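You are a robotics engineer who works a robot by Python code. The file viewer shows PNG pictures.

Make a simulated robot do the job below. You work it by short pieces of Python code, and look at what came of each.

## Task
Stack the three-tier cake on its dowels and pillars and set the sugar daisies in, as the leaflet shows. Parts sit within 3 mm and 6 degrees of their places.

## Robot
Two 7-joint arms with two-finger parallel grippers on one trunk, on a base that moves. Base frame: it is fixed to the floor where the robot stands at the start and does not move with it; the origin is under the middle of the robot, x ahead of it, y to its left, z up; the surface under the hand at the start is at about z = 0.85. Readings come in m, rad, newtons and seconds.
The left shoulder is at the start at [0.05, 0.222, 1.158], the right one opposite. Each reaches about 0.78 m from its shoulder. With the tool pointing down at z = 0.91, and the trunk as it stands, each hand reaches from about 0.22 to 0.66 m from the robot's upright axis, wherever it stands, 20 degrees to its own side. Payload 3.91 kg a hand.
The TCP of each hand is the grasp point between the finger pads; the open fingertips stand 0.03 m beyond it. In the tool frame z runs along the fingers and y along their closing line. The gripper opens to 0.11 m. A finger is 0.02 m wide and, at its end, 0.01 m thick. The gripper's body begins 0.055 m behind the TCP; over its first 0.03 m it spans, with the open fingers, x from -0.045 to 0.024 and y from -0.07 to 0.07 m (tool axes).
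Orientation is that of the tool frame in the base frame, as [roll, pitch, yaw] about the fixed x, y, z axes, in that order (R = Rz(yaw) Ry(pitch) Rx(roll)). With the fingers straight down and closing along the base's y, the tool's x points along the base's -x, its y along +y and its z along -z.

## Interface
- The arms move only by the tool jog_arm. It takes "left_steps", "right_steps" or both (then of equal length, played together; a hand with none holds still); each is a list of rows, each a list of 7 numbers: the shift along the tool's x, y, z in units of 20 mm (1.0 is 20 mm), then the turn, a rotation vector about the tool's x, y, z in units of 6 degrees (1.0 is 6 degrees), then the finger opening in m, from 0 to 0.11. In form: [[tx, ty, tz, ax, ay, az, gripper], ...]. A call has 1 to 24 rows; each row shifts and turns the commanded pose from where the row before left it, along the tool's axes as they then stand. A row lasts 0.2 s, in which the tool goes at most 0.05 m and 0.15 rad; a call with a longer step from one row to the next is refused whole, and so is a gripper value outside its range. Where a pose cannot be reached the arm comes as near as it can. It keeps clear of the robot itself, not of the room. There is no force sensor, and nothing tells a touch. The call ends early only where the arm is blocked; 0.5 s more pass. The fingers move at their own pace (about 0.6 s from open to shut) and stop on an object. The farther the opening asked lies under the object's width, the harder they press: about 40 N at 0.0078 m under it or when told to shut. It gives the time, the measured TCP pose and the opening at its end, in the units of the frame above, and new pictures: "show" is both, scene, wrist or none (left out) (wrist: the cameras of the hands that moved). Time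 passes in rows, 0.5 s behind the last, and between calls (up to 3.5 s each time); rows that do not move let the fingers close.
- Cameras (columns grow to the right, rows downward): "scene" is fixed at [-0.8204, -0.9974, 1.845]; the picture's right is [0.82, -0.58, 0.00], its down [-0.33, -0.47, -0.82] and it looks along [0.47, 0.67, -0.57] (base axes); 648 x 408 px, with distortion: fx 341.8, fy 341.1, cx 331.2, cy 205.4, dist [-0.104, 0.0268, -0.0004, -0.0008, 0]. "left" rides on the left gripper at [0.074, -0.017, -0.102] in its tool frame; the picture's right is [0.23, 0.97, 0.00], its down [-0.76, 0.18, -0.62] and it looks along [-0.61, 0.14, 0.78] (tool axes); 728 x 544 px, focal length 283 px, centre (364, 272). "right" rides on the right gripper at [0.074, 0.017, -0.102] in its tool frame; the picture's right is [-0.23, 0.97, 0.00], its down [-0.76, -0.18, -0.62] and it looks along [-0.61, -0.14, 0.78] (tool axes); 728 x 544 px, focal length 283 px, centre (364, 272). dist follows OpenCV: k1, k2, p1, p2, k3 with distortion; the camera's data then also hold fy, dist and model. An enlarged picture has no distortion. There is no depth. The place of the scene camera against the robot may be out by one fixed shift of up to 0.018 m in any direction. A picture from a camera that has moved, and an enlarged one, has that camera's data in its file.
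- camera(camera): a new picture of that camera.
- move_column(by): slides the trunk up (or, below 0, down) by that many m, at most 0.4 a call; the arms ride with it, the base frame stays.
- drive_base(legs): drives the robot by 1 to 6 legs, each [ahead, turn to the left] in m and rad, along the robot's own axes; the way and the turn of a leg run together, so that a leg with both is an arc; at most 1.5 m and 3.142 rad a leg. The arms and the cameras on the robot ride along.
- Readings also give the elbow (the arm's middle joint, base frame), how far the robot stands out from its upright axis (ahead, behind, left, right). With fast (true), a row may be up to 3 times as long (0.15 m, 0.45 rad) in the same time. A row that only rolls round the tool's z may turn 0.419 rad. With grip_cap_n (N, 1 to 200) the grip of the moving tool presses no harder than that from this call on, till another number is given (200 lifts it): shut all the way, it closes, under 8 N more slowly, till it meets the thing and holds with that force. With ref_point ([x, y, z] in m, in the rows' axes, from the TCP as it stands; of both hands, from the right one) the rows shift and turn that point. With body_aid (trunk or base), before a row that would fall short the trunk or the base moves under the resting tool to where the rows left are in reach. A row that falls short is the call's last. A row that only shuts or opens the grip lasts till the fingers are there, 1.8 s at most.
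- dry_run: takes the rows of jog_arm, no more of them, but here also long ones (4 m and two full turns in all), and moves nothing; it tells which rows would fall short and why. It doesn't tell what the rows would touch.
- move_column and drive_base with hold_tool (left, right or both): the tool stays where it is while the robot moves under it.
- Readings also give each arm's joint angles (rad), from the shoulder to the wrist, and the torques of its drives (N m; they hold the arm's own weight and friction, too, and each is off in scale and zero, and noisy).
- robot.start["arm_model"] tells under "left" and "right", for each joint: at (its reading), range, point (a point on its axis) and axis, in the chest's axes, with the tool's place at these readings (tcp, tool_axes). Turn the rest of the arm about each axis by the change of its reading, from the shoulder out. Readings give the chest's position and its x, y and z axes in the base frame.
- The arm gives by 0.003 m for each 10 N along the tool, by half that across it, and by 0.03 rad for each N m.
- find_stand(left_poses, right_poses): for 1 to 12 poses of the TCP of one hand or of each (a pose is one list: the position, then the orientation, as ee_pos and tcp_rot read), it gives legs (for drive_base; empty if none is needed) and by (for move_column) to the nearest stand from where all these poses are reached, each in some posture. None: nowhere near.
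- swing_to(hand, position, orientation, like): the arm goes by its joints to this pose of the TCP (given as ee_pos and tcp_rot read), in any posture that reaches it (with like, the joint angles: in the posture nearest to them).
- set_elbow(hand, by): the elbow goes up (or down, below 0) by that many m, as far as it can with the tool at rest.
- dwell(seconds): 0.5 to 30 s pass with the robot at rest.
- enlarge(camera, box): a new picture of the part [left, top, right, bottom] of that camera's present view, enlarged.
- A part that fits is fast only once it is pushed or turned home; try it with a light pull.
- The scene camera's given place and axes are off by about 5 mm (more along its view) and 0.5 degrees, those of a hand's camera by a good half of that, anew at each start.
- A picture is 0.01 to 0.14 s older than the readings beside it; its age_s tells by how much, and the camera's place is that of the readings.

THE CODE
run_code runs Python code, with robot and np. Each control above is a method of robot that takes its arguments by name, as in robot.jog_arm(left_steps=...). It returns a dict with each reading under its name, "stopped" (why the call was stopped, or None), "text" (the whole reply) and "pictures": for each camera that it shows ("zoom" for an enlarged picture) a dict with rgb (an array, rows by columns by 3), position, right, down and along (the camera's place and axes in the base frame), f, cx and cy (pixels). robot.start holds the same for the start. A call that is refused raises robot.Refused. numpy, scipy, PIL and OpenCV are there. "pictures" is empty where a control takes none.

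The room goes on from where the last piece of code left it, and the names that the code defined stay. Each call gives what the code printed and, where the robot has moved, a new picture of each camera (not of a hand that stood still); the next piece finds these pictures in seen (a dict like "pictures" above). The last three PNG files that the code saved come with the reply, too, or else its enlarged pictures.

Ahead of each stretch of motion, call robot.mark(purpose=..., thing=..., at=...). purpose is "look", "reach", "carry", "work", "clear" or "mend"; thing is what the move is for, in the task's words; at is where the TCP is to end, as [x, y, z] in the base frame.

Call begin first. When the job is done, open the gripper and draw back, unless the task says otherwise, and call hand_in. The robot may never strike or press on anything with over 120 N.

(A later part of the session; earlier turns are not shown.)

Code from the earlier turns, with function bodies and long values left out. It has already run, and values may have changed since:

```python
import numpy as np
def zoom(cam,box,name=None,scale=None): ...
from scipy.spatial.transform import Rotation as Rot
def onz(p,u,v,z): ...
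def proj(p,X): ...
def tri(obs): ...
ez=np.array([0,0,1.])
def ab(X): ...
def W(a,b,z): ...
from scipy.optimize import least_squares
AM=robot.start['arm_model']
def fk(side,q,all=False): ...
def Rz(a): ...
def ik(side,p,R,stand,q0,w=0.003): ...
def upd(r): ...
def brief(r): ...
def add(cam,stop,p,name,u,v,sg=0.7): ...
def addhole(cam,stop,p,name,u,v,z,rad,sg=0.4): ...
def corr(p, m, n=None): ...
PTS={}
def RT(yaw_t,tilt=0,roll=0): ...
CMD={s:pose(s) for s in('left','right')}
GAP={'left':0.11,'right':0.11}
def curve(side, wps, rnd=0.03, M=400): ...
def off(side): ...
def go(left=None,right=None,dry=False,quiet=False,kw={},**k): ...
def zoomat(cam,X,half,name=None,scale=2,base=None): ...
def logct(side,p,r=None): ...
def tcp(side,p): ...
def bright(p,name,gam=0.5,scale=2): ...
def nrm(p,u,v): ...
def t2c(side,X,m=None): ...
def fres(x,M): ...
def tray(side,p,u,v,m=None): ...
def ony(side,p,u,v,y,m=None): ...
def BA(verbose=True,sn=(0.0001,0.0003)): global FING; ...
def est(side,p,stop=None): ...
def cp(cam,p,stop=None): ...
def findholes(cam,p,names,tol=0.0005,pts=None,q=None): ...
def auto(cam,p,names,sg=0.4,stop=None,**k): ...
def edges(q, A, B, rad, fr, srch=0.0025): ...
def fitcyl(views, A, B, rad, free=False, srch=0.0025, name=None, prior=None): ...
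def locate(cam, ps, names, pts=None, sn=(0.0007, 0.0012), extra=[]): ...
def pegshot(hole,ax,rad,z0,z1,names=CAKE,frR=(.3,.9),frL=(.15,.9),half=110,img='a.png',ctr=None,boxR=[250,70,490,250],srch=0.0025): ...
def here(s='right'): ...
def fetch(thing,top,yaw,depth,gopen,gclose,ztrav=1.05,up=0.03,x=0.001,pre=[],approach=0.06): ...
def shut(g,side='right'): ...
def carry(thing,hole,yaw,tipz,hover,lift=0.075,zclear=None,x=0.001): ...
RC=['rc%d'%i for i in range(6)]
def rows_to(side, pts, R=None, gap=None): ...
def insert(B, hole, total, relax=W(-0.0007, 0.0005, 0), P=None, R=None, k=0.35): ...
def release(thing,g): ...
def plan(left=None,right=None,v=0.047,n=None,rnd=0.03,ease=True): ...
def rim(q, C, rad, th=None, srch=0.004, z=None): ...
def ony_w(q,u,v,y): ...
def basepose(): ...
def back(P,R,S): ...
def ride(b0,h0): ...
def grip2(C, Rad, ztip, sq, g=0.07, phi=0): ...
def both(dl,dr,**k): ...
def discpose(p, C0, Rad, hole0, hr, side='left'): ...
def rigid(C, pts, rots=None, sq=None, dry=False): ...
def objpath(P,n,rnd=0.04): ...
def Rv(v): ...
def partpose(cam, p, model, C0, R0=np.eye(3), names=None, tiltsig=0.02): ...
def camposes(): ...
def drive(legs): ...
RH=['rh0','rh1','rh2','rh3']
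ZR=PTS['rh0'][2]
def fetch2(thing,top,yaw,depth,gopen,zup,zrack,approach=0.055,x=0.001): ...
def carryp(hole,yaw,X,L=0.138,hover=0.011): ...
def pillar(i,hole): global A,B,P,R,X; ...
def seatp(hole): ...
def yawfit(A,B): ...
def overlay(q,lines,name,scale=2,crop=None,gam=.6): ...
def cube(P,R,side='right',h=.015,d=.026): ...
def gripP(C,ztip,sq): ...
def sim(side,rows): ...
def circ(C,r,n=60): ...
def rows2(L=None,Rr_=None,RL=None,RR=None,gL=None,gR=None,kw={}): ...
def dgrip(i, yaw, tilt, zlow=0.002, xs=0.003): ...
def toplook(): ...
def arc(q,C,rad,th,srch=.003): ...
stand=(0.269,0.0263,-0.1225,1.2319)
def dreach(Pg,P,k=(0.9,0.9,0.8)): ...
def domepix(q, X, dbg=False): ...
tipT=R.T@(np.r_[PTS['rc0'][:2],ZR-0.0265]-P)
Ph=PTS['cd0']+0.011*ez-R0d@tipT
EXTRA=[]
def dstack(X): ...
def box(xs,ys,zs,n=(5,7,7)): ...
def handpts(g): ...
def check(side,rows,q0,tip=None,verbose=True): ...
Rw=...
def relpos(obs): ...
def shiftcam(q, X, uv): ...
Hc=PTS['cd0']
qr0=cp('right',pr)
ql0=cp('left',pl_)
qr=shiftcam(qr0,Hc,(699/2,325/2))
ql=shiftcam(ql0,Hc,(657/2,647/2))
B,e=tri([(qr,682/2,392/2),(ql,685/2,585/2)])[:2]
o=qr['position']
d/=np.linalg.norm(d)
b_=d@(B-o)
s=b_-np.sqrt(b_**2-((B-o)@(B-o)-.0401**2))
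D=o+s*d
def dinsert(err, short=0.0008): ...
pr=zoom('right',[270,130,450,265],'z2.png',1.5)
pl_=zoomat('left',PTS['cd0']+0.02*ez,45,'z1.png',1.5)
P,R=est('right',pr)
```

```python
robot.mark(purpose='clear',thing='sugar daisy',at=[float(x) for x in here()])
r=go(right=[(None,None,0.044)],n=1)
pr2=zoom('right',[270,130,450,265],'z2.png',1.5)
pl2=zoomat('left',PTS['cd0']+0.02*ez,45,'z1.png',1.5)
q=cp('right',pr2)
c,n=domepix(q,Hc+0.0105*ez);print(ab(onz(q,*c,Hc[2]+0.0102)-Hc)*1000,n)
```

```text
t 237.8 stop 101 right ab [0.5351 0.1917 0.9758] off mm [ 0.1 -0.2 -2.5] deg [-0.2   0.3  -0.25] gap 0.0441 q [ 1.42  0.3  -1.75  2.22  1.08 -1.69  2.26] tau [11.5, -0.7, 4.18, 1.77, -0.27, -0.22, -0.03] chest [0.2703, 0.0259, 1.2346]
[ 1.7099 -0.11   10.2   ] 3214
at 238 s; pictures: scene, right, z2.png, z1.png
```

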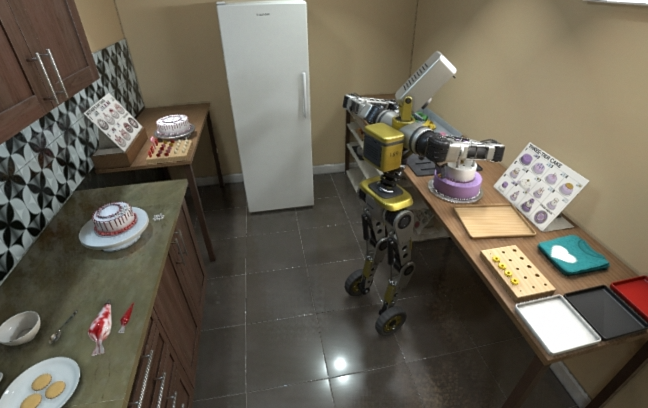

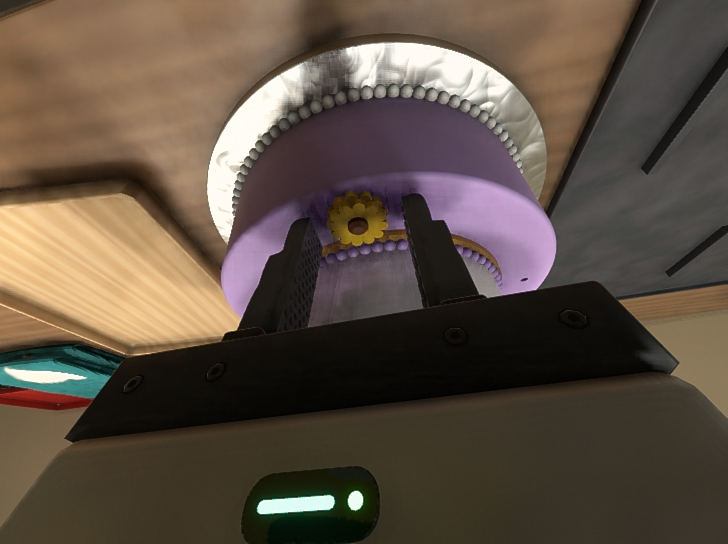

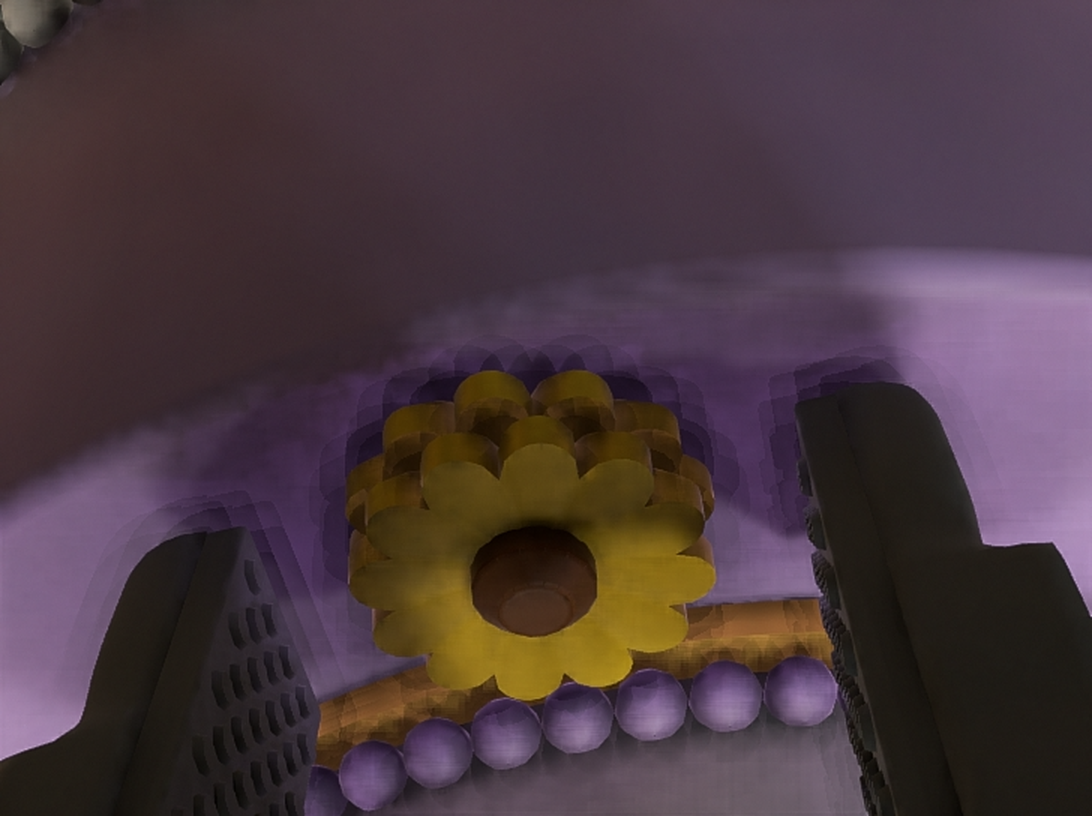

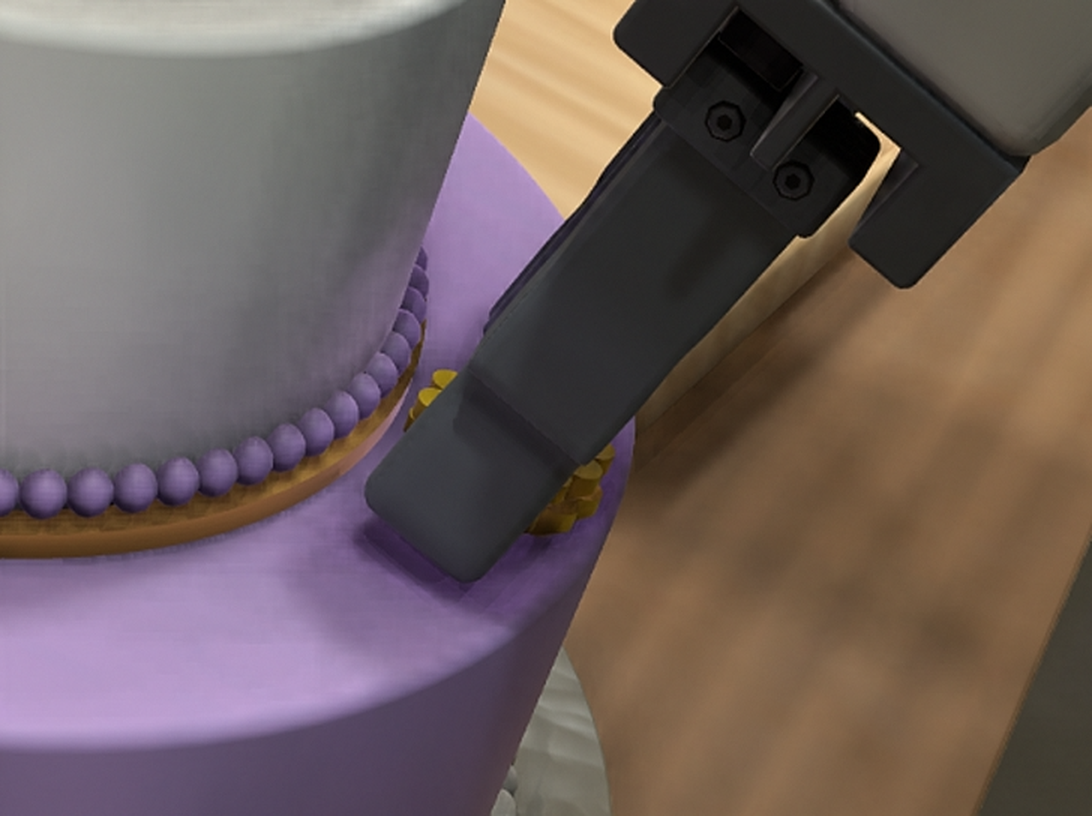

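```python
tipT=np.array([.014,0,.0578]);qnow=np.array(r['right_joint angles'])
def clear1(side,p,R_,g,q0):
    q,e,el=ik(side,p,R_,stand,q0)
    for i in range(3): q,e,el=ik(side,p,R_,stand,q)
    a,b,pts,_=fk(side,q,True);Rb=Rz(stand[2]);pts=[Rb@x+[stand[0],stand[1],stand[3]] for x in pts]
    d={k:dstack(p+v@R_.T).min() for k,v in handpts(g).items()};t=np.linspace(0,1,12)[:,None]
    d['wrist']=dstack(p+(np.array([[0,0,-.125]])+t*[0,0,-.15])@R_.T).min()-.047
    d['fore']=dstack(pts[3]+t*(pts[5]-pts[3])).min()-.058
    print(ab(p).round(3),q.round(2),'e%.4f'%e,'el',ab(el).round(2),'wr',ab(pts[5]).round(2),{k:int(v*1000) for k,v in d.items()});return q
for yaw in (-60,-70,-75,-80,-90):
    for h in (0.011,-0.0265):
        R_=RT(yaw,18);print(yaw,end=' ');clear1('right',PTS['cd1']+h*ez-R_@tipT,R_,.042,qnow+[0.1,-.3,0,-.6,0,0,.5])
for n,yaw in (('cd2',180),('cd2',165),('cd3',90)):
    for h in (0.011,-0.0265):
        R_=RT(yaw,18);print(n,yaw,end=' ');clear1('right',PTS[n]+h*ez-R_@tipT,R_,.042,np.array([1.6,.8,-1.5,1.9,1.7,-1.6,-1.0]))
```

```text
-60 [0.645 0.301 1.012] [ 1.48 -0.07 -1.59  1.27  1.35 -1.81  2.68] e0.0000 el [0.62 0.06 1.21] wr [0.62 0.35 1.19] {'fing': -1, 'body': 1, 'cam': 79, 'wrist': 36, 'fore': 8}
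-60 [0.645 0.301 0.974] [ 1.42 -0.08 -1.64  1.24  1.31 -1.75  2.68] e0.0000 el [0.61 0.06 1.19] wr [0.62 0.35 1.16] {'fing': -4, 'body': 1, 'cam': 76, 'wrist': 23, 'fore': -21}
-70 [0.646 0.301 1.012] [ 1.47 -0.09 -1.57  1.21  1.37 -1.84  2.81] e0.0000 el [0.61 0.07 1.2 ] wr [0.63 0.36 1.19] {'fing': 3, 'body': 4, 'cam': 83, 'wrist': 38, 'fore': 7}
-70 [0.646 0.301 0.974] [ 1.41 -0.1  -1.62  1.18  1.33 -1.78  2.8 ] e0.0000 el [0.61 0.07 1.18] wr [0.63 0.36 1.16] {'fing': -1, 'body': 4, 'cam': 80, 'wrist': 25, 'fore': -22}
-75 [0.646 0.301 1.012] [ 1.46 -0.1  -1.56  1.18  1.38 -1.85  2.88] e0.0000 el [0.61 0.07 1.2 ] wr [0.63 0.36 1.19] {'fing': 6, 'body': 6, 'cam': 85, 'wrist': 39, 'fore': 6}
-75 [0.646 0.301 0.974] [ 1.4  -0.11 -1.6   1.15  1.34 -1.79  2.87] e0.0000 el [0.61 0.07 1.18] wr [0.63 0.36 1.16] {'fing': 1, 'body': 6, 'cam': 81, 'wrist': 26, 'fore': -23}
-80 [0.646 0.302 1.012] [ 1.46 -0.1  -1.55  1.15  1.39 -1.86  2.94] e0.0000 el [0.61 0.07 1.2 ] wr [0.64 0.36 1.19] {'fing': 8, 'body': 8, 'cam': 86, 'wrist': 39, 'fore': 6}
-80 [0.646 0.302 0.974] [ 1.39 -0.11 -1.59  1.12  1.35 -1.8   2.93] e0.0000 el [0.61 0.07 1.18] wr [0.64 0.36 1.16] {'fing': 1, 'body': 8, 'cam': 83, 'wrist': 27, 'fore': -23}
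-90 [0.647 0.302 1.012] [ 1.37 -0.16 -1.4   1.    1.27 -1.96  2.95] e0.0151 el [0.6  0.08 1.18] wr [0.66 0.37 1.19] {'fing': 12, 'body': 10, 'cam': 88, 'wrist': 40, 'fore': -9}
-90 [0.647 0.302 0.974] [ 1.24 -0.16 -1.32  1.02  1.09 -1.96  2.95] e0.0087 el [0.59 0.08 1.14] wr [0.65 0.36 1.15] {'fing': 1, 'body': 10, 'cam': 84, 'wrist': 27, 'fore': -45}
cd2 180 [0.758 0.189 1.012] [ 1.47  0.29 -1.51  0.99  1.74 -1.71 -2.13] e0.0000 el [ 0.64 -0.04  1.2 ] wr [0.82 0.19 1.19] {'fing': 12, 'body': 10, 'cam': 87, 'wrist': 39, 'fore': 44}
cd2 180 [0.758 0.189 0.975] [ 1.41  0.28 -1.54  0.96  1.71 -1.65 -2.16] e0.0000 el [ 0.64 -0.04  1.19] wr [0.82 0.19 1.16] {'fing': 1, 'body': 10, 'cam': 84, 'wrist': 27, 'fore': 26}
cd2 165 [0.758 0.188 1.012] [ 1.45  0.35 -1.49  1.07  1.76 -1.65 -1.86] e0.0000 el [ 0.64 -0.06  1.2 ] wr [0.81 0.17 1.19] {'fing': 6, 'body': 6, 'cam': 84, 'wrist': 39, 'fore': 50}
cd2 165 [0.758 0.188 0.975] [ 1.4   0.34 -1.51  1.04  1.73 -1.58 -1.9 ] e0.0000 el [ 0.64 -0.06  1.18] wr [0.81 0.17 1.16] {'fing': 1, 'body': 6, 'cam': 80, 'wrist': 26, 'fore': 34}
cd3 90 [0.646 0.078 1.012] [ 1.4   1.08 -1.52  2.16  1.51 -1.22 -0.2 ] e0.0000 el [ 0.57 -0.26  1.21] wr [0.65 0.02 1.19] {'fing': 11, 'body': 8, 'cam': 86, 'wrist': 38, 'fore': 69}
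cd3 90 [0.646 0.078 0.975] [ 1.31  1.07 -1.55  2.13  1.42 -1.15 -0.21] e0.0000 el [ 0.57 -0.26  1.19] wr [0.65 0.02 1.16] {'fing': 1, 'body': 8, 'cam': 83, 'wrist': 25, 'fore': 56}
at 238 s; pictures: none, as the robot has not moved
```

```python
def ikel(side,p,R_,q0,zel):
    x,y,h,zc=stand;Rb=Rz(h);pl=Rb.T@(np.array(p)-[x,y,zc]);Rl=Rb.T@R_;lo,hi=np.array(AM[side]['range']).T
    def f(q):
        a,b,pts,_=fk(side,q,True);return np.r_[a-pl,0.2*Rot.from_matrix(b@Rl.T).as_rotvec(),0.2*(pts[3][2]+zc-zel)]
    return least_squares(f,np.clip(q0,lo+.06,hi-.06),bounds=(lo+.03,hi-.03)).x
for yaw in (-70,-75,-85):
  for zel in (1.22,1.26,1.30,1.33):
    for h in (0.011,-0.0265):
        R_=RT(yaw,18);p=PTS['cd1']+h*ez-R_@tipT
        q=ikel('right',p,R_,np.array([1.46,-.1,-1.56,1.18,1.38,-1.85,2.88]),zel);print(yaw,zel,end=' ');clear1('right',p,R_,.040,q)
```

```text
-70 1.22 [0.646 0.301 1.012] [ 1.54 -0.09 -1.66  1.21  1.47 -1.77  2.82] e0.0000 el [0.62 0.07 1.22] wr [0.63 0.36 1.19] {'fing': 4, 'body': 4, 'cam': 83, 'wrist': 38, 'fore': 13}
-70 1.22 [0.646 0.301 0.974] [ 1.55 -0.12 -1.81  1.18  1.54 -1.64  2.82] e0.0000 el [0.61 0.08 1.22] wr [0.63 0.36 1.16] {'fing': -1, 'body': 4, 'cam': 80, 'wrist': 25, 'fore': -9}
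-70 1.26 [0.646 0.301 1.012] [ 1.69 -0.12 -1.87  1.21  1.7  -1.62  2.82] e0.0000 el [0.61 0.08 1.26] wr [0.63 0.36 1.19] {'fing': 4, 'body': 4, 'cam': 83, 'wrist': 38, 'fore': 28}
-70 1.26 [0.646 0.301 0.974] [ 1.7  -0.17 -2.04  1.18  1.79 -1.47  2.81] e0.0000 el [0.6  0.09 1.26] wr [0.63 0.36 1.16] {'fing': -1, 'body': 4, 'cam': 80, 'wrist': 25, 'fore': 6}
-70 1.3 [0.646 0.301 1.012] [ 1.84 -0.19 -2.1   1.21  1.95 -1.45  2.78] e0.0000 el [0.59 0.09 1.3 ] wr [0.63 0.36 1.19] {'fing': 4, 'body': 4, 'cam': 83, 'wrist': 38, 'fore': 41}
-70 1.3 [0.646 0.301 0.974] [ 1.86 -0.28 -2.3   1.18  2.09 -1.29  2.74] e0.0000 el [0.58 0.11 1.3 ] wr [0.63 0.36 1.16] {'fing': -1, 'body': 4, 'cam': 80, 'wrist': 25, 'fore': 21}
-70 1.33 [0.646 0.301 1.012] [ 1.97 -0.28 -2.3   1.21  2.19 -1.31  2.7 ] e0.0000 el [0.57 0.11 1.33] wr [0.63 0.36 1.19] {'fing': 4, 'body': 4, 'cam': 83, 'wrist': 38, 'fore': 51}
-70 1.33 [0.646 0.301 0.974] [ 1.93 -0.35 -2.42  1.18  2.25 -1.21  2.68] e0.0000 el [0.56 0.12 1.32] wr [0.63 0.36 1.16] {'fing': -1, 'body': 4, 'cam': 80, 'wrist': 25, 'fore': 27}
-75 1.22 [0.646 0.301 1.012] [ 1.54 -0.1  -1.66  1.18  1.5  -1.78  2.89] e0.0000 el [0.61 0.07 1.22] wr [0.63 0.36 1.19] {'fing': 6, 'body': 6, 'cam': 85, 'wrist': 39, 'fore': 13}
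-75 1.22 [0.646 0.301 0.974] [ 1.55 -0.13 -1.82  1.15  1.57 -1.64  2.89] e0.0000 el [0.61 0.08 1.22] wr [0.63 0.36 1.16] {'fing': 1, 'body': 6, 'cam': 81, 'wrist': 26, 'fore': -9}
-75 1.26 [0.646 0.301 1.012] [ 1.69 -0.13 -1.88  1.18  1.73 -1.62  2.88] e0.0000 el [0.61 0.08 1.26] wr [0.63 0.36 1.19] {'fing': 6, 'body': 6, 'cam': 85, 'wrist': 39, 'fore': 28}
-75 1.26 [0.646 0.301 0.974] [ 1.7  -0.18 -2.05  1.15  1.82 -1.48  2.87] e0.0000 el [0.6  0.09 1.26] wr [0.63 0.36 1.16] {'fing': 1, 'body': 6, 'cam': 81, 'wrist': 26, 'fore': 6}
-75 1.3 [0.646 0.301 1.012] [ 1.85 -0.2  -2.12  1.18  1.99 -1.45  2.83] e0.0000 el [0.59 0.09 1.3 ] wr [0.63 0.36 1.19] {'fing': 6, 'body': 6, 'cam': 85, 'wrist': 39, 'fore': 41}
-75 1.3 [0.646 0.301 0.974] [ 1.86 -0.3  -2.32  1.15  2.15 -1.29  2.78] e0.0000 el [0.58 0.11 1.3 ] wr [0.63 0.36 1.16] {'fing': 1, 'body': 6, 'cam': 81, 'wrist': 26, 'fore': 21}
-75 1.33 [0.646 0.301 1.012] [ 1.98 -0.3  -2.33  1.18  2.25 -1.31  2.74] e0.0000 el [0.57 0.11 1.33] wr [0.63 0.36 1.19] {'fing': 6, 'body': 6, 'cam': 85, 'wrist': 39, 'fore': 52}
-75 1.33 [0.646 0.301 0.974] [ 1.92 -0.35 -2.42  1.15  2.28 -1.23  2.73] e0.0000 el [0.57 0.12 1.31] wr [0.63 0.36 1.16] {'fing': 1, 'body': 6, 'cam': 81, 'wrist': 26, 'fore': 26}
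-85 1.22 [0.647 0.302 1.012] [ 1.37 -0.13 -1.41  1.09  1.26 -1.96  2.95] e0.0054 el [0.61 0.08 1.18] wr [0.65 0.36 1.19] {'fing': 10, 'body': 9, 'cam': 87, 'wrist': 40, 'fore': -9}
-85 1.22 [0.647 0.302 0.974] [ 1.76 -0.24 -2.18  1.1   2.02 -1.41  2.95] e0.0000 el [0.59 0.1  1.28] wr [0.64 0.36 1.16] {'fing': 1, 'body': 9, 'cam': 84, 'wrist': 27, 'fore': 13}
-85 1.26 [0.647 0.302 1.012] [ 1.83 -0.21 -2.12  1.13  2.04 -1.48  2.95] e0.0000 el [0.59 0.09 1.3 ] wr [0.64 0.36 1.19] {'fing': 10, 'body': 9, 'cam': 87, 'wrist': 40, 'fore': 40}
-85 1.26 [0.647 0.302 0.974] [ 1.76 -0.24 -2.18  1.1   2.02 -1.41  2.95] e0.0000 el [0.59 0.1  1.28] wr [0.64 0.36 1.16] {'fing': 1, 'body': 9, 'cam': 84, 'wrist': 27, 'fore': 13}
-85 1.3 [0.647 0.302 1.012] [ 1.85 -0.22 -2.15  1.13  2.07 -1.46  2.94] e0.0000 el [0.59 0.1  1.3 ] wr [0.64 0.36 1.19] {'fing': 10, 'body': 9, 'cam': 87, 'wrist': 40, 'fore': 42}
-85 1.3 [0.647 0.302 0.974] [ 1.87 -0.32 -2.38  1.1   2.26 -1.3   2.88] e0.0000 el [0.57 0.12 1.3 ] wr [0.64 0.36 1.16] {'fing': 1, 'body': 9, 'cam': 84, 'wrist': 27, 'fore': 22}
-85 1.33 [0.647 0.302 1.012] [ 1.99 -0.33 -2.39  1.13  2.37 -1.32  2.83] e0.0000 el [0.56 0.12 1.33] wr [0.64 0.36 1.19] {'fing': 10, 'body': 9, 'cam': 87, 'wrist': 40, 'fore': 52}
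-85 1.33 [0.647 0.302 0.974] [ 1.9  -0.35 -2.43  1.1   2.33 -1.27  2.85] e0.0000 el [0.57 0.12 1.31] wr [0.64 0.36 1.16] {'fing': 1, 'body': 9, 'cam': 84, 'wrist': 27, 'fore': 24}
at 238 s; pictures: none, as the robot has not moved
```

```python
EXTRA[:]=[(PTS['cd0'],.015,.942,.956)]
Pg1,Rg1=dgrip(1,102,18)
p0=here()
Rw_back=[(p0+W(-.012,0,.04),None,.044),(W(.522,.13,1.04),RT(18,6),.044),(W(.585,-.01,1.04),RT(52,-2),.044),(W(.60,-.17,1.02),RT(78,4),.044),(Pg1+W(.008,.012,.06),Rg1,.044),(Pg1+.022*ez,Rg1,.044)]
go(right=Rw_back,dry=True,n=22)
out,end=plan(None,Rw_back,n=22)
qe=check('right',out['right_steps'],qnow)
sv=(CMD['right'],GAP['right'])
for dz in (0.0,0.06,0.09):
    q=ikel('right',Pg1+.022*ez,Rg1,qe,ik('right',Pg1+.022*ez,Rg1,stand,qe)[2][2]+dz)
    q=ik('right',Pg1,Rg1,stand,q)[0]
    CMD['right']=(Pg1,Rg1);GAP['right']=0
    R1d=RT(-78,18);Ph1=PTS['cd1']+0.014*ez-R1d@tipT
    Rw1=[(Pg1+0.07*ez,None),(W(.60,-.17,1.03),RT(75,4)),(W(.585,-.01,1.05),RT(50,-2)),(W(.53,.11,1.06),RT(20,2)),(W(.512,.21,1.06),RT(-10,6)),(W(.55,.30,1.06),RT(-45,12)),(Ph1+W(-.012,.016,.035),RT(-75,17)),(Ph1,R1d)]
    out,end=plan(None,Rw1,n=30)
    print('raise',dz,q.round(2))
    q=check('right',out['right_steps'],q,tipT,verbose=(dz==0.06))
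    clear1('right',Ph1,R1d,.03,q);clear1('right',Ph1-.04*ez,R1d,.04,q)
CMD['right'],GAP['right']=sv
```

```text
.54 -1.49 -0.18] e0.000 el [ 0.43 -0.35  1.23] {'fing': 170, 'body': 179, 'cam': 254, 'wrist': 194, 'fore': 208}
[ 0.598 -0.153  1.022] [ 1.46  1.82 -1.56  2.33  1.55 -1.43 -0.5 ] e0.000 el [ 0.38 -0.36  1.24] {'fing': 209, 'body': 223, 'cam': 294, 'wrist': 235, 'fore': 248}
[ 0.592 -0.193  1.015] [ 1.46  1.95 -1.59  2.27  1.59 -1.38 -0.79] e0.000 el [ 0.35 -0.36  1.24] {'fing': 249, 'body': 257, 'cam': 330, 'wrist': 278, 'fore': 290}
[ 0.578 -0.232  1.007] [ 1.46  2.06 -1.64  2.19  1.64 -1.35 -1.07] e0.000 el [ 0.31 -0.36  1.24] {'fing': 285, 'body': 291, 'cam': 365, 'wrist': 321, 'fore': 333}
[ 0.563 -0.271  0.999] [ 1.48  2.15 -1.69  2.09  1.7  -1.34 -1.35] e0.000 el [ 0.29 -0.35  1.24] {'fing': 316, 'body': 326, 'cam': 402, 'wrist': 357, 'fore': 378}
[ 0.549 -0.31   0.991] [ 1.5   2.19 -1.73  1.96  1.76 -1.37 -1.61] e0.000 el [ 0.27 -0.35  1.24] {'fing': 348, 'body': 363, 'cam': 439, 'wrist': 394, 'fore': 423}
[ 0.535 -0.349  0.984] [ 1.52  2.21 -1.77  1.81  1.81 -1.41 -1.86] e0.000 el [ 0.27 -0.35  1.24] {'fing': 383, 'body': 402, 'cam': 477, 'wrist': 433, 'fore': 462}
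[ 0.524 -0.38   0.974] [ 1.54  2.2  -1.82  1.66  1.84 -1.44 -2.06] e0.000 el [ 0.27 -0.35  1.23] {'fing': 409, 'body': 432, 'cam': 505, 'wrist': 464, 'fore': 491}
[ 0.517 -0.394  0.957] [ 1.56  2.19 -1.88  1.59  1.85 -1.42 -2.14] e0.000 el [ 0.27 -0.35  1.23] {'fing': 421, 'body': 442, 'cam': 514, 'wrist': 475, 'fore': 499}
[ 0.514 -0.4    0.943] [ 1.58  2.18 -1.93  1.56  1.85 -1.39 -2.17] e0.000 el [ 0.28 -0.35  1.22] {'fing': 424, 'body': 442, 'cam': 515, 'wrist': 477, 'fore': 499}
[ 0.513 -0.401  0.937] [ 1.59  2.17 -1.95  1.54  1.85 -1.37 -2.19] e0.000 el [ 0.28 -0.35  1.22] {'fing': 426, 'body': 442, 'cam': 516, 'wrist': 478, 'fore': 499}
raise 0.0 [ 1.62  2.15 -2.04  1.51  1.85 -1.32 -2.21]
[0.646 0.302 1.015] [ 1.57 -0.11 -1.71  1.17  1.56 -1.75  2.93] e0.0000 el [0.61 0.07 1.23] wr [0.63 0.36 1.2 ] {'fing': 8, 'body': 7, 'cam': 86, 'wrist': 41, 'fore': 19}
[0.646 0.302 0.975] [ 1.51 -0.12 -1.76  1.13  1.52 -1.69  2.92] e0.0000 el [0.61 0.08 1.21] wr [0.63 0.36 1.16] {'fing': 2, 'body': 7, 'cam': 82, 'wrist': 27, 'fore': -12}
raise 0.06 [ 1.16  2.05 -1.92  1.51  2.16 -1.08 -2.32]
[ 0.513 -0.401  0.934] [ 1.14  2.08 -1.85  1.54  2.14 -1.13 -2.3 ] e0.000 el [ 0.31 -0.36  1.28] {'fing': 428, 'body': 441, 'cam': 515, 'wrist': 477, 'fore': 500, 'tip': 449}
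[ 0.513 -0.399  0.969] [ 1.11  2.15 -1.73  1.59  2.13 -1.21 -2.26] e0.000 el [ 0.3  -0.35  1.29] {'fing': 432, 'body': 451, 'cam': 523, 'wrist': 483, 'fore': 510, 'tip': 449}
[ 0.524 -0.372  0.991] [ 1.06  2.2  -1.63  1.73  2.09 -1.2  -2.08] e0.000 el [ 0.29 -0.35  1.31] {'fing': 410, 'body': 428, 'cam': 503, 'wrist': 460, 'fore': 489, 'tip': 425}
[ 0.54  -0.329  0.999] [ 1.01  2.21 -1.54  1.91  2.02 -1.13 -1.8 ] e0.000 el [ 0.29 -0.34  1.32] {'fing': 371, 'body': 386, 'cam': 461, 'wrist': 417, 'fore': 446, 'tip': 385}
[ 0.556 -0.287  1.007] [ 0.97  2.19 -1.43  2.06  1.94 -1.08 -1.49] e0.000 el [ 0.3  -0.34  1.32] {'fing': 335, 'body': 345, 'cam': 420, 'wrist': 376, 'fore': 397, 'tip': 345}
[ 0.572 -0.244  1.016] [ 0.93  2.14 -1.31  2.18  1.84 -1.09 -1.17] e0.000 el [ 0.32 -0.35  1.32] {'fing': 300, 'body': 307, 'cam': 381, 'wrist': 337, 'fore': 349, 'tip': 307}
[ 0.588 -0.201  1.024] [ 0.91  2.03 -1.18  2.26  1.74 -1.16 -0.83] e0.000 el [ 0.35 -0.35  1.31] {'fing': 259, 'body': 269, 'cam': 341, 'wrist': 289, 'fore': 302, 'tip': 271}
[ 0.598 -0.158  1.031] [ 0.9   1.88 -1.06  2.33  1.65 -1.29 -0.49] e0.000 el [ 0.38 -0.35  1.29] {'fing': 216, 'body': 228, 'cam': 302, 'wrist': 242, 'fore': 257, 'tip': 234}
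[ 0.595 -0.112  1.037] [ 0.93  1.71 -0.99  2.39  1.59 -1.44 -0.14] e0.000 el [ 0.42 -0.35  1.25] {'fing': 174, 'body': 180, 'cam': 254, 'wrist': 198, 'fore': 213, 'tip': 192}
[ 0.59  -0.066  1.043] [ 0.99  1.48 -0.96  2.43  1.56 -1.62  0.21] e0.000 el [ 0.48 -0.33  1.22] {'fing': 137, 'body': 134, 'cam': 206, 'wrist': 155, 'fore': 169, 'tip': 152}
[ 0.585 -0.022  1.048] [ 1.07  1.24 -0.99  2.42  1.55 -1.78  0.53] e0.000 el [ 0.53 -0.3   1.19] {'fing': 107, 'body': 91, 'cam': 162, 'wrist': 116, 'fore': 131, 'tip': 116}
[0.574 0.014 1.052] [ 1.11  1.07 -1.03  2.43  1.55 -1.84  0.83] e0.000 el [ 0.56 -0.26  1.17] {'fing': 88, 'body': 64, 'cam': 134, 'wrist': 89, 'fore': 110, 'tip': 91}
[0.559 0.046 1.055] [ 1.15  0.93 -1.06  2.44  1.53 -1.87  1.11] e0.000 el [ 0.59 -0.23  1.16] {'fing': 66, 'body': 48, 'cam': 118, 'wrist': 72, 'fore': 98, 'tip': 76}
[0.545 0.077 1.057] [ 1.18  0.78 -1.1   2.44  1.51 -1.9   1.39] e0.000 el [ 0.61 -0.19  1.15] {'fing': 51, 'body': 40, 'cam': 108, 'wrist': 60, 'fore': 91, 'tip': 67}
[0.532 0.108 1.06 ] [ 1.2   0.63 -1.14  2.41  1.49 -1.93  1.64] e0.000 el [ 0.62 -0.15  1.15] {'fing': 43, 'body': 33, 'cam': 104, 'wrist': 53, 'fore': 87, 'tip': 63}
[0.525 0.135 1.06 ] [ 1.23  0.51 -1.18  2.36  1.45 -1.95  1.85] e0.000 el [ 0.63 -0.11  1.15] {'fing': 37, 'body': 28, 'cam': 100, 'wrist': 49, 'fore': 76, 'tip': 59}
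[0.521 0.162 1.06 ] [ 1.26  0.4  -1.23  2.3   1.43 -1.96  2.03] e0.000 el [ 0.64 -0.08  1.15] {'fing': 35, 'body': 27, 'cam': 99, 'wrist': 48, 'fore': 63, 'tip': 52}
[0.516 0.188 1.06 ] [ 1.29  0.3  -1.27  2.23  1.41 -1.96  2.2 ] e0.000 el [ 0.64 -0.05  1.16] {'fing': 37, 'body': 31, 'cam': 102, 'wrist': 51, 'fore': 51, 'tip': 48}
[0.515 0.213 1.06 ] [ 1.32  0.21 -1.3   2.14  1.39 -1.96  2.35] e0.000 el [ 0.64 -0.02  1.16] {'fing': 40, 'body': 36, 'cam': 106, 'wrist': 56, 'fore': 40, 'tip': 51}
[0.522 0.233 1.06 ] [ 1.35  0.15 -1.33  2.04  1.38 -1.96  2.45] e0.000 el [ 0.63 -0.    1.17] {'fing': 38, 'body': 36, 'cam': 106, 'wrist': 57, 'fore': 31, 'tip': 54}
[0.53  0.254 1.06 ] [ 1.38  0.09 -1.35  1.93  1.37 -1.96  2.55] e0.000 el [0.63 0.02 1.18] {'fing': 38, 'body': 38, 'cam': 108, 'wrist': 60, 'fore': 25, 'tip': 53}
[0.539 0.274 1.06 ] [ 1.4   0.02 -1.37  1.81  1.36 -1.96  2.64] e0.000 el [0.63 0.04 1.19] {'fing': 41, 'body': 43, 'cam': 112, 'wrist': 66, 'fore': 22, 'tip': 56}
[0.548 0.293 1.06 ] [ 1.42 -0.04 -1.39  1.68  1.36 -1.96  2.72] e0.000 el [0.62 0.05 1.19] {'fing': 46, 'body': 51, 'cam': 119, 'wrist': 74, 'fore': 20, 'tip': 60}
[0.565 0.303 1.058] [ 1.44 -0.07 -1.4   1.57  1.36 -1.96  2.77] e0.000 el [0.62 0.06 1.2 ] {'fing': 42, 'body': 49, 'cam': 117, 'wrist': 72, 'fore': 20, 'tip': 56}
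[0.587 0.308 1.056] [ 1.45 -0.09 -1.42  1.45  1.36 -1.96  2.82] e0.000 el [0.61 0.07 1.2 ] {'fing': 34, 'body': 44, 'cam': 110, 'wrist': 67, 'fore': 21, 'tip': 48}
[0.609 0.312 1.053] [ 1.46 -0.11 -1.43  1.32  1.36 -1.96  2.85] e0.000 el [0.61 0.07 1.2 ] {'fing': 29, 'body': 41, 'cam': 106, 'wrist': 65, 'fore': 21, 'tip': 43}
[0.628 0.315 1.049] [ 1.47 -0.13 -1.43  1.21  1.35 -1.96  2.88] e0.000 el [0.61 0.08 1.2 ] {'fing': 25, 'body': 40, 'cam': 104, 'wrist': 64, 'fore': 19, 'tip': 40}
[0.639 0.31  1.035] [ 1.45 -0.13 -1.45  1.17  1.33 -1.94  2.9 ] e0.000 el [0.61 0.08 1.2 ] {'fing': 17, 'body': 26, 'cam': 95, 'wrist': 55, 'fore': 12, 'tip': 33}
[0.644 0.304 1.021] [ 1.42 -0.11 -1.47  1.17  1.32 -1.92  2.9 ] e0.000 el [0.61 0.07 1.19] {'fing': 10, 'body': 12, 'cam': 88, 'wrist': 46, 'fore': 4, 'tip': 19}
[0.646 0.302 1.015] [ 1.41 -0.1  -1.47  1.17  1.31 -1.92  2.91] e0.000 el [0.61 0.07 1.19] {'fing': 8, 'body': 7, 'cam': 86, 'wrist': 41, 'fore': 0, 'tip': 13}
[0.646 0.302 1.015] [ 1.41 -0.1  -1.47  1.17  1.31 -1.92  2.91] e0.0000 el [0.61 0.07 1.19] wr [0.63 0.36 1.2 ] {'fing': 8, 'body': 7, 'cam': 86, 'wrist': 41, 'fore': 0}
[0.646 0.302 0.975] [ 1.35 -0.11 -1.52  1.13  1.27 -1.85  2.89] e0.0000 el [0.61 0.07 1.17] wr [0.63 0.36 1.16] {'fing': 2, 'body': 7, 'cam': 82, 'wrist': 27, 'fore': -28}
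raise 0.09 [ 0.84  2.01 -1.79  1.51  2.37 -0.97 -2.43]
[0.646 0.302 1.015] [-1.1   2.52  1.07  2.05  1.74 -0.98  2.95] e0.1774 el [ 0.61 -0.15  1.34] wr [0.63 0.12 1.24] {'fing': 8, 'body': 7, 'cam': 86, 'wrist': 41, 'fore': 54}
[0.646 0.302 0.975] [-1.1   2.52  0.98  2.07  1.7  -0.89  2.95] e0.1890 el [ 0.61 -0.15  1.34] wr [0.63 0.11 1.22] {'fing': 2, 'body': 7, 'cam': 82, 'wrist': 27, 'fore': 32}
at 238 s; pictures: scene
```

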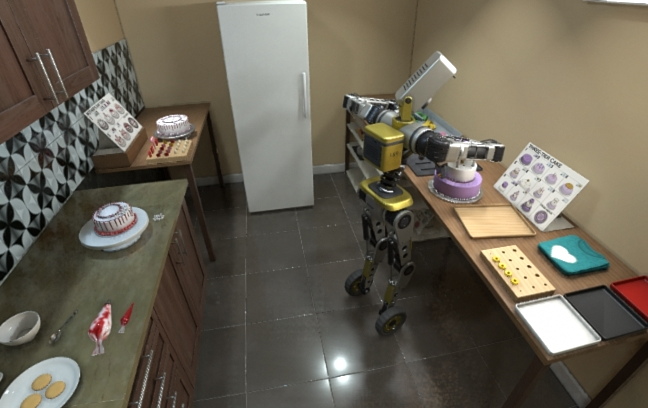

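```python
out,end=plan(None,Rw_back,n=22)
check('right',out['right_steps'][:10],qnow)
print(robot.dry_run(**out)['text'])
```

```text
[0.53  0.192 0.994] [ 1.45  0.28 -1.7   2.25  1.14 -1.72  2.27] e0.000 el [ 0.64 -0.04  1.19] {'fing': 10, 'body': 13, 'cam': 91, 'wrist': 35, 'fore': 37}
[0.524 0.186 1.017] [ 1.49  0.3  -1.64  2.29  1.22 -1.75  2.26] e0.000 el [ 0.64 -0.04  1.21] {'fing': 22, 'body': 19, 'cam': 96, 'wrist': 49, 'fore': 52}
[0.523 0.167 1.027] [ 1.5   0.4  -1.6   2.35  1.3  -1.7   2.11] e0.000 el [ 0.65 -0.07  1.21] {'fing': 26, 'body': 20, 'cam': 95, 'wrist': 50, 'fore': 65}
[0.522 0.146 1.034] [ 1.5   0.51 -1.56  2.4   1.37 -1.67  1.94] e0.000 el [ 0.64 -0.11  1.21] {'fing': 32, 'body': 23, 'cam': 97, 'wrist': 49, 'fore': 75}
[0.526 0.123 1.039] [ 1.5   0.64 -1.52  2.43  1.45 -1.64  1.75] e0.000 el [ 0.64 -0.14  1.22] {'fing': 38, 'body': 26, 'cam': 100, 'wrist': 49, 'fore': 79}
[0.538 0.094 1.04 ] [ 1.5   0.78 -1.51  2.46  1.48 -1.62  1.51] e0.000 el [ 0.62 -0.18  1.22] {'fing': 43, 'body': 27, 'cam': 101, 'wrist': 52, 'fore': 80}
[0.551 0.065 1.04 ] [ 1.5   0.92 -1.51  2.46  1.51 -1.61  1.25] e0.000 el [ 0.6  -0.22  1.22] {'fing': 54, 'body': 34, 'cam': 108, 'wrist': 60, 'fore': 85}
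[0.564 0.036 1.04 ] [ 1.5   1.05 -1.5   2.45  1.54 -1.6   0.98] e0.000 el [ 0.58 -0.25  1.22] {'fing': 71, 'body': 47, 'cam': 120, 'wrist': 74, 'fore': 94}
[0.577 0.007 1.04 ] [ 1.5   1.17 -1.5   2.43  1.56 -1.61  0.72] e0.000 el [ 0.56 -0.28  1.22] {'fing': 83, 'body': 66, 'cam': 138, 'wrist': 91, 'fore': 107}
[ 0.586 -0.028  1.038] [ 1.49  1.31 -1.5   2.42  1.56 -1.6   0.45] e0.000 el [ 0.52 -0.31  1.23] {'fing': 103, 'body': 96, 'cam': 167, 'wrist': 117, 'fore': 131}
every row is in reach
at 238 s; pictures: scene
```

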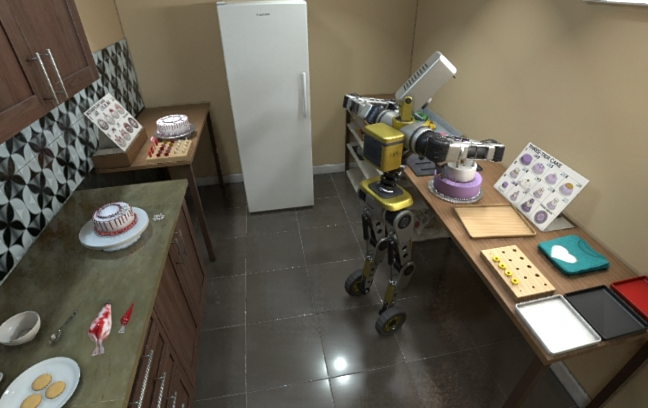

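```python
robot.mark(purpose='reach',thing='sugar daisy',at=[float(x) for x in Pg1])
r=go(right=Rw_back,n=22)
pl_=zoomat('left',PTS['cd0']+0.02*ez,45,'z1.png',1.5)
pr=zoom('right',[130,40,490,309],'z2.png',1.5)
qr,=locate('right',[pr],RC[1:5]+RH)
P,R=est('right',pr);print('tcp',ab(P),'err',ab(P-here())*1000, proj(qr,PTS['rc1'])*1.5)
```

```text
t 242.5 stop 102 right ab [ 0.5097 -0.4028  0.9342] off mm [-3.1 -1.5 -3.2] deg [ 0.28  0.03 -0.48] gap 0.0441 q [ 1.58  2.17 -1.98  1.52  1.86 -1.35 -2.21] tau [-3.35, -0.56, 4.71, 0.53, 0.18, -0.13, 0.05] chest [0.2702, 0.0256, 1.2347]
  right ['rc2', 'rh0', 'rh1', 'rh2'] noise [ 2.   0.  -0.3 -0.3  0.4 -0.8] rms 0.64
tcp [ 0.5085 -0.4032  0.9342] err [-4.2793 -1.9392 -3.1403] [661.9601 499.1357]
at 243 s; pictures: scene, right, z1.png, z2.png
```

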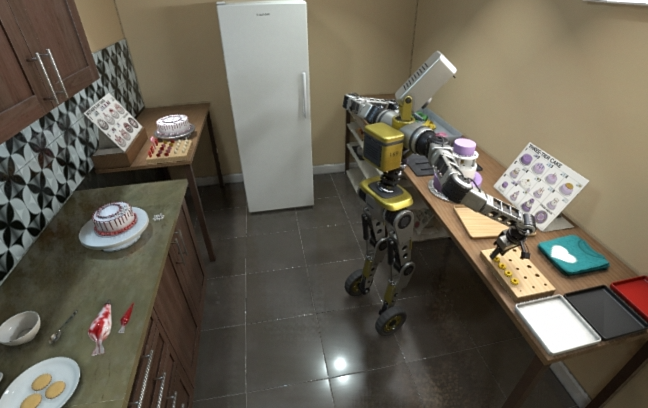

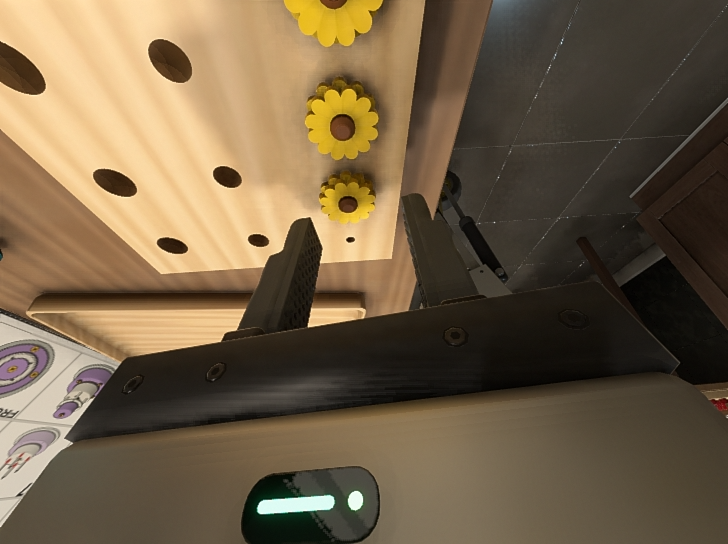

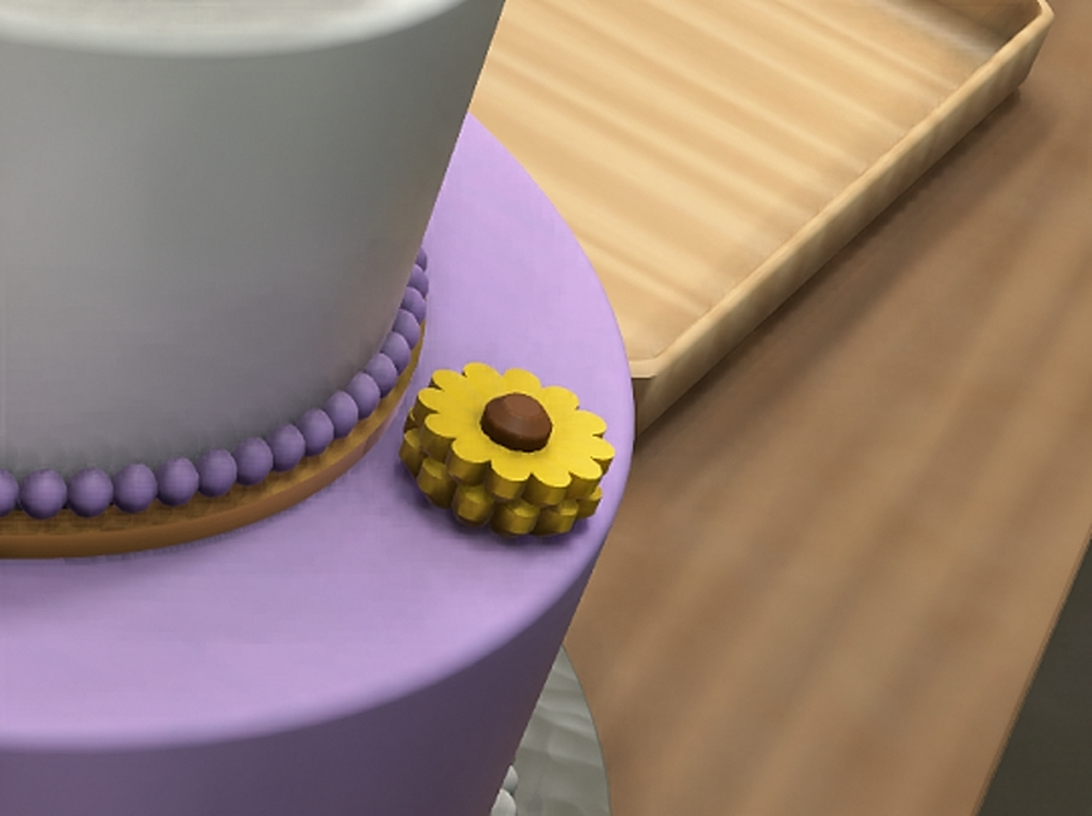

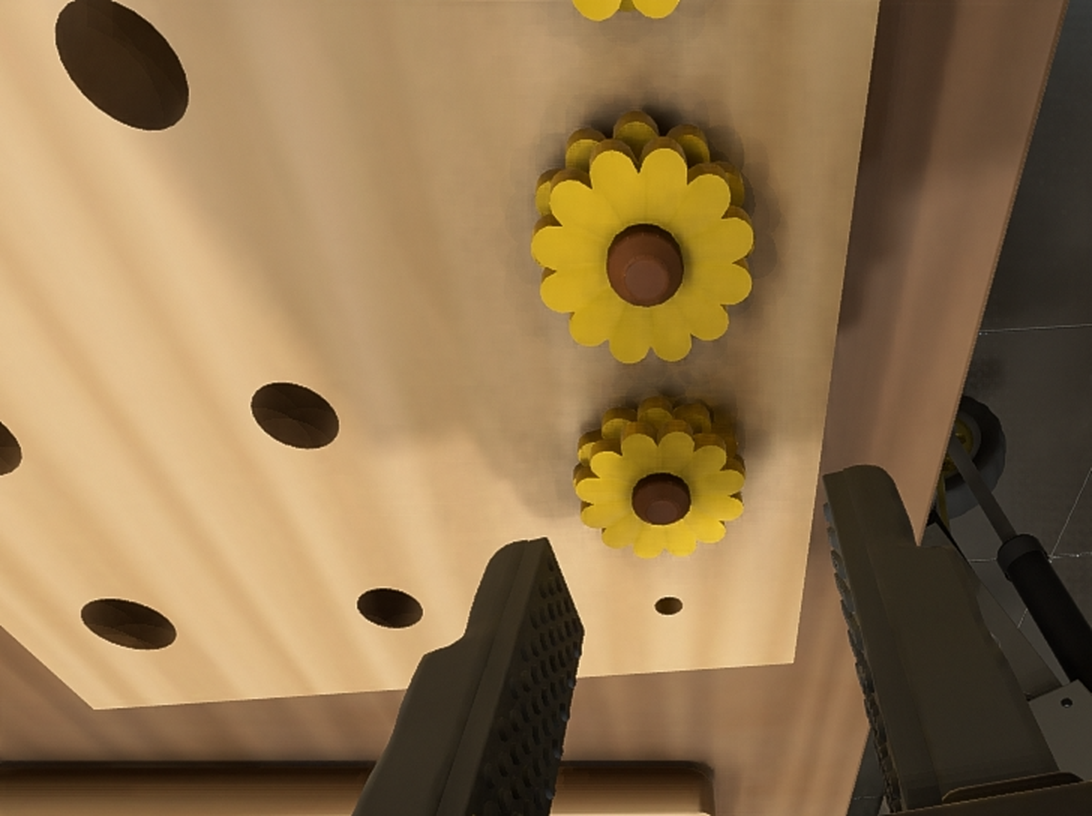

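```python
def dpick(i,Pg,P,k=(0.72,0.65,0.95)):
    r=dreach(Pg,P,k)
    pr=zoom('right',[170,50,510,304])
    qr,=locate('right',[pr],RC[i+1:5]+RH);P,R=est('right',pr);err=ab(P-Pg)*1000;print('err',err)
    if abs(err[0])>2.2 or abs(err[1])>2.5 or abs(err[2])>1.8: print('not closing');return None
    r=go(right=[(None,None,0.0)],n=1,kw=dict(grip_cap_n=12))
    pr=zoom('right',[170,50,510,304],'z2.png',1.5)
    qr,=locate('right',[pr],RC[i+1:5]+RH);P,R=est('right',pr)
    t=R.T@(np.r_[PTS['rc%d'%i][:2],ZR-0.027]-P);print('tip in tool',t);t[1]=0
    return r,t
r,tipT=dpick(1,Pg1,P)
```

```text
t 243.4 stop 103 right ab [ 0.5145 -0.4034  0.9159] off [-1.4 -3.3 -2.5] [ 0.13  0.17 -0.43] gap 0.0441 q [ 1.6   2.14 -2.05  1.49  1.87 -1.3  -2.22] tau [-2.49, -0.66, 4.44, 0.68, 0.19, -0.19, -0.03]
  right ['rh0', 'rh1'] noise [ 0.8  0.3  0.5  0.   0.5 -0.1] rms 0.24
err [-0.8532 -1.0785  0.2181]
t 245.0 stop 104 right ab [ 0.5147 -0.4031  0.9161] off mm [-1.1 -3.1 -2.3] deg [ 0.15  0.06 -0.46] gap 0.0282 q [ 1.6   2.14 -2.05  1.49  1.87 -1.3  -2.22] tau [-2.97, -0.6, 4.31, 0.09, 0.21, -0.27, 0.0] chest [0.2702, 0.0256, 1.2347]
  right ['rc2', 'rh0', 'rh1'] noise [ 0.9  0.3  0.3 -0.1  0.3 -0.2] rms 0.44
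tip in tool [ 0.0131 -0.0009  0.0593]
at 245 s; pictures: scene, right, z2.png
```

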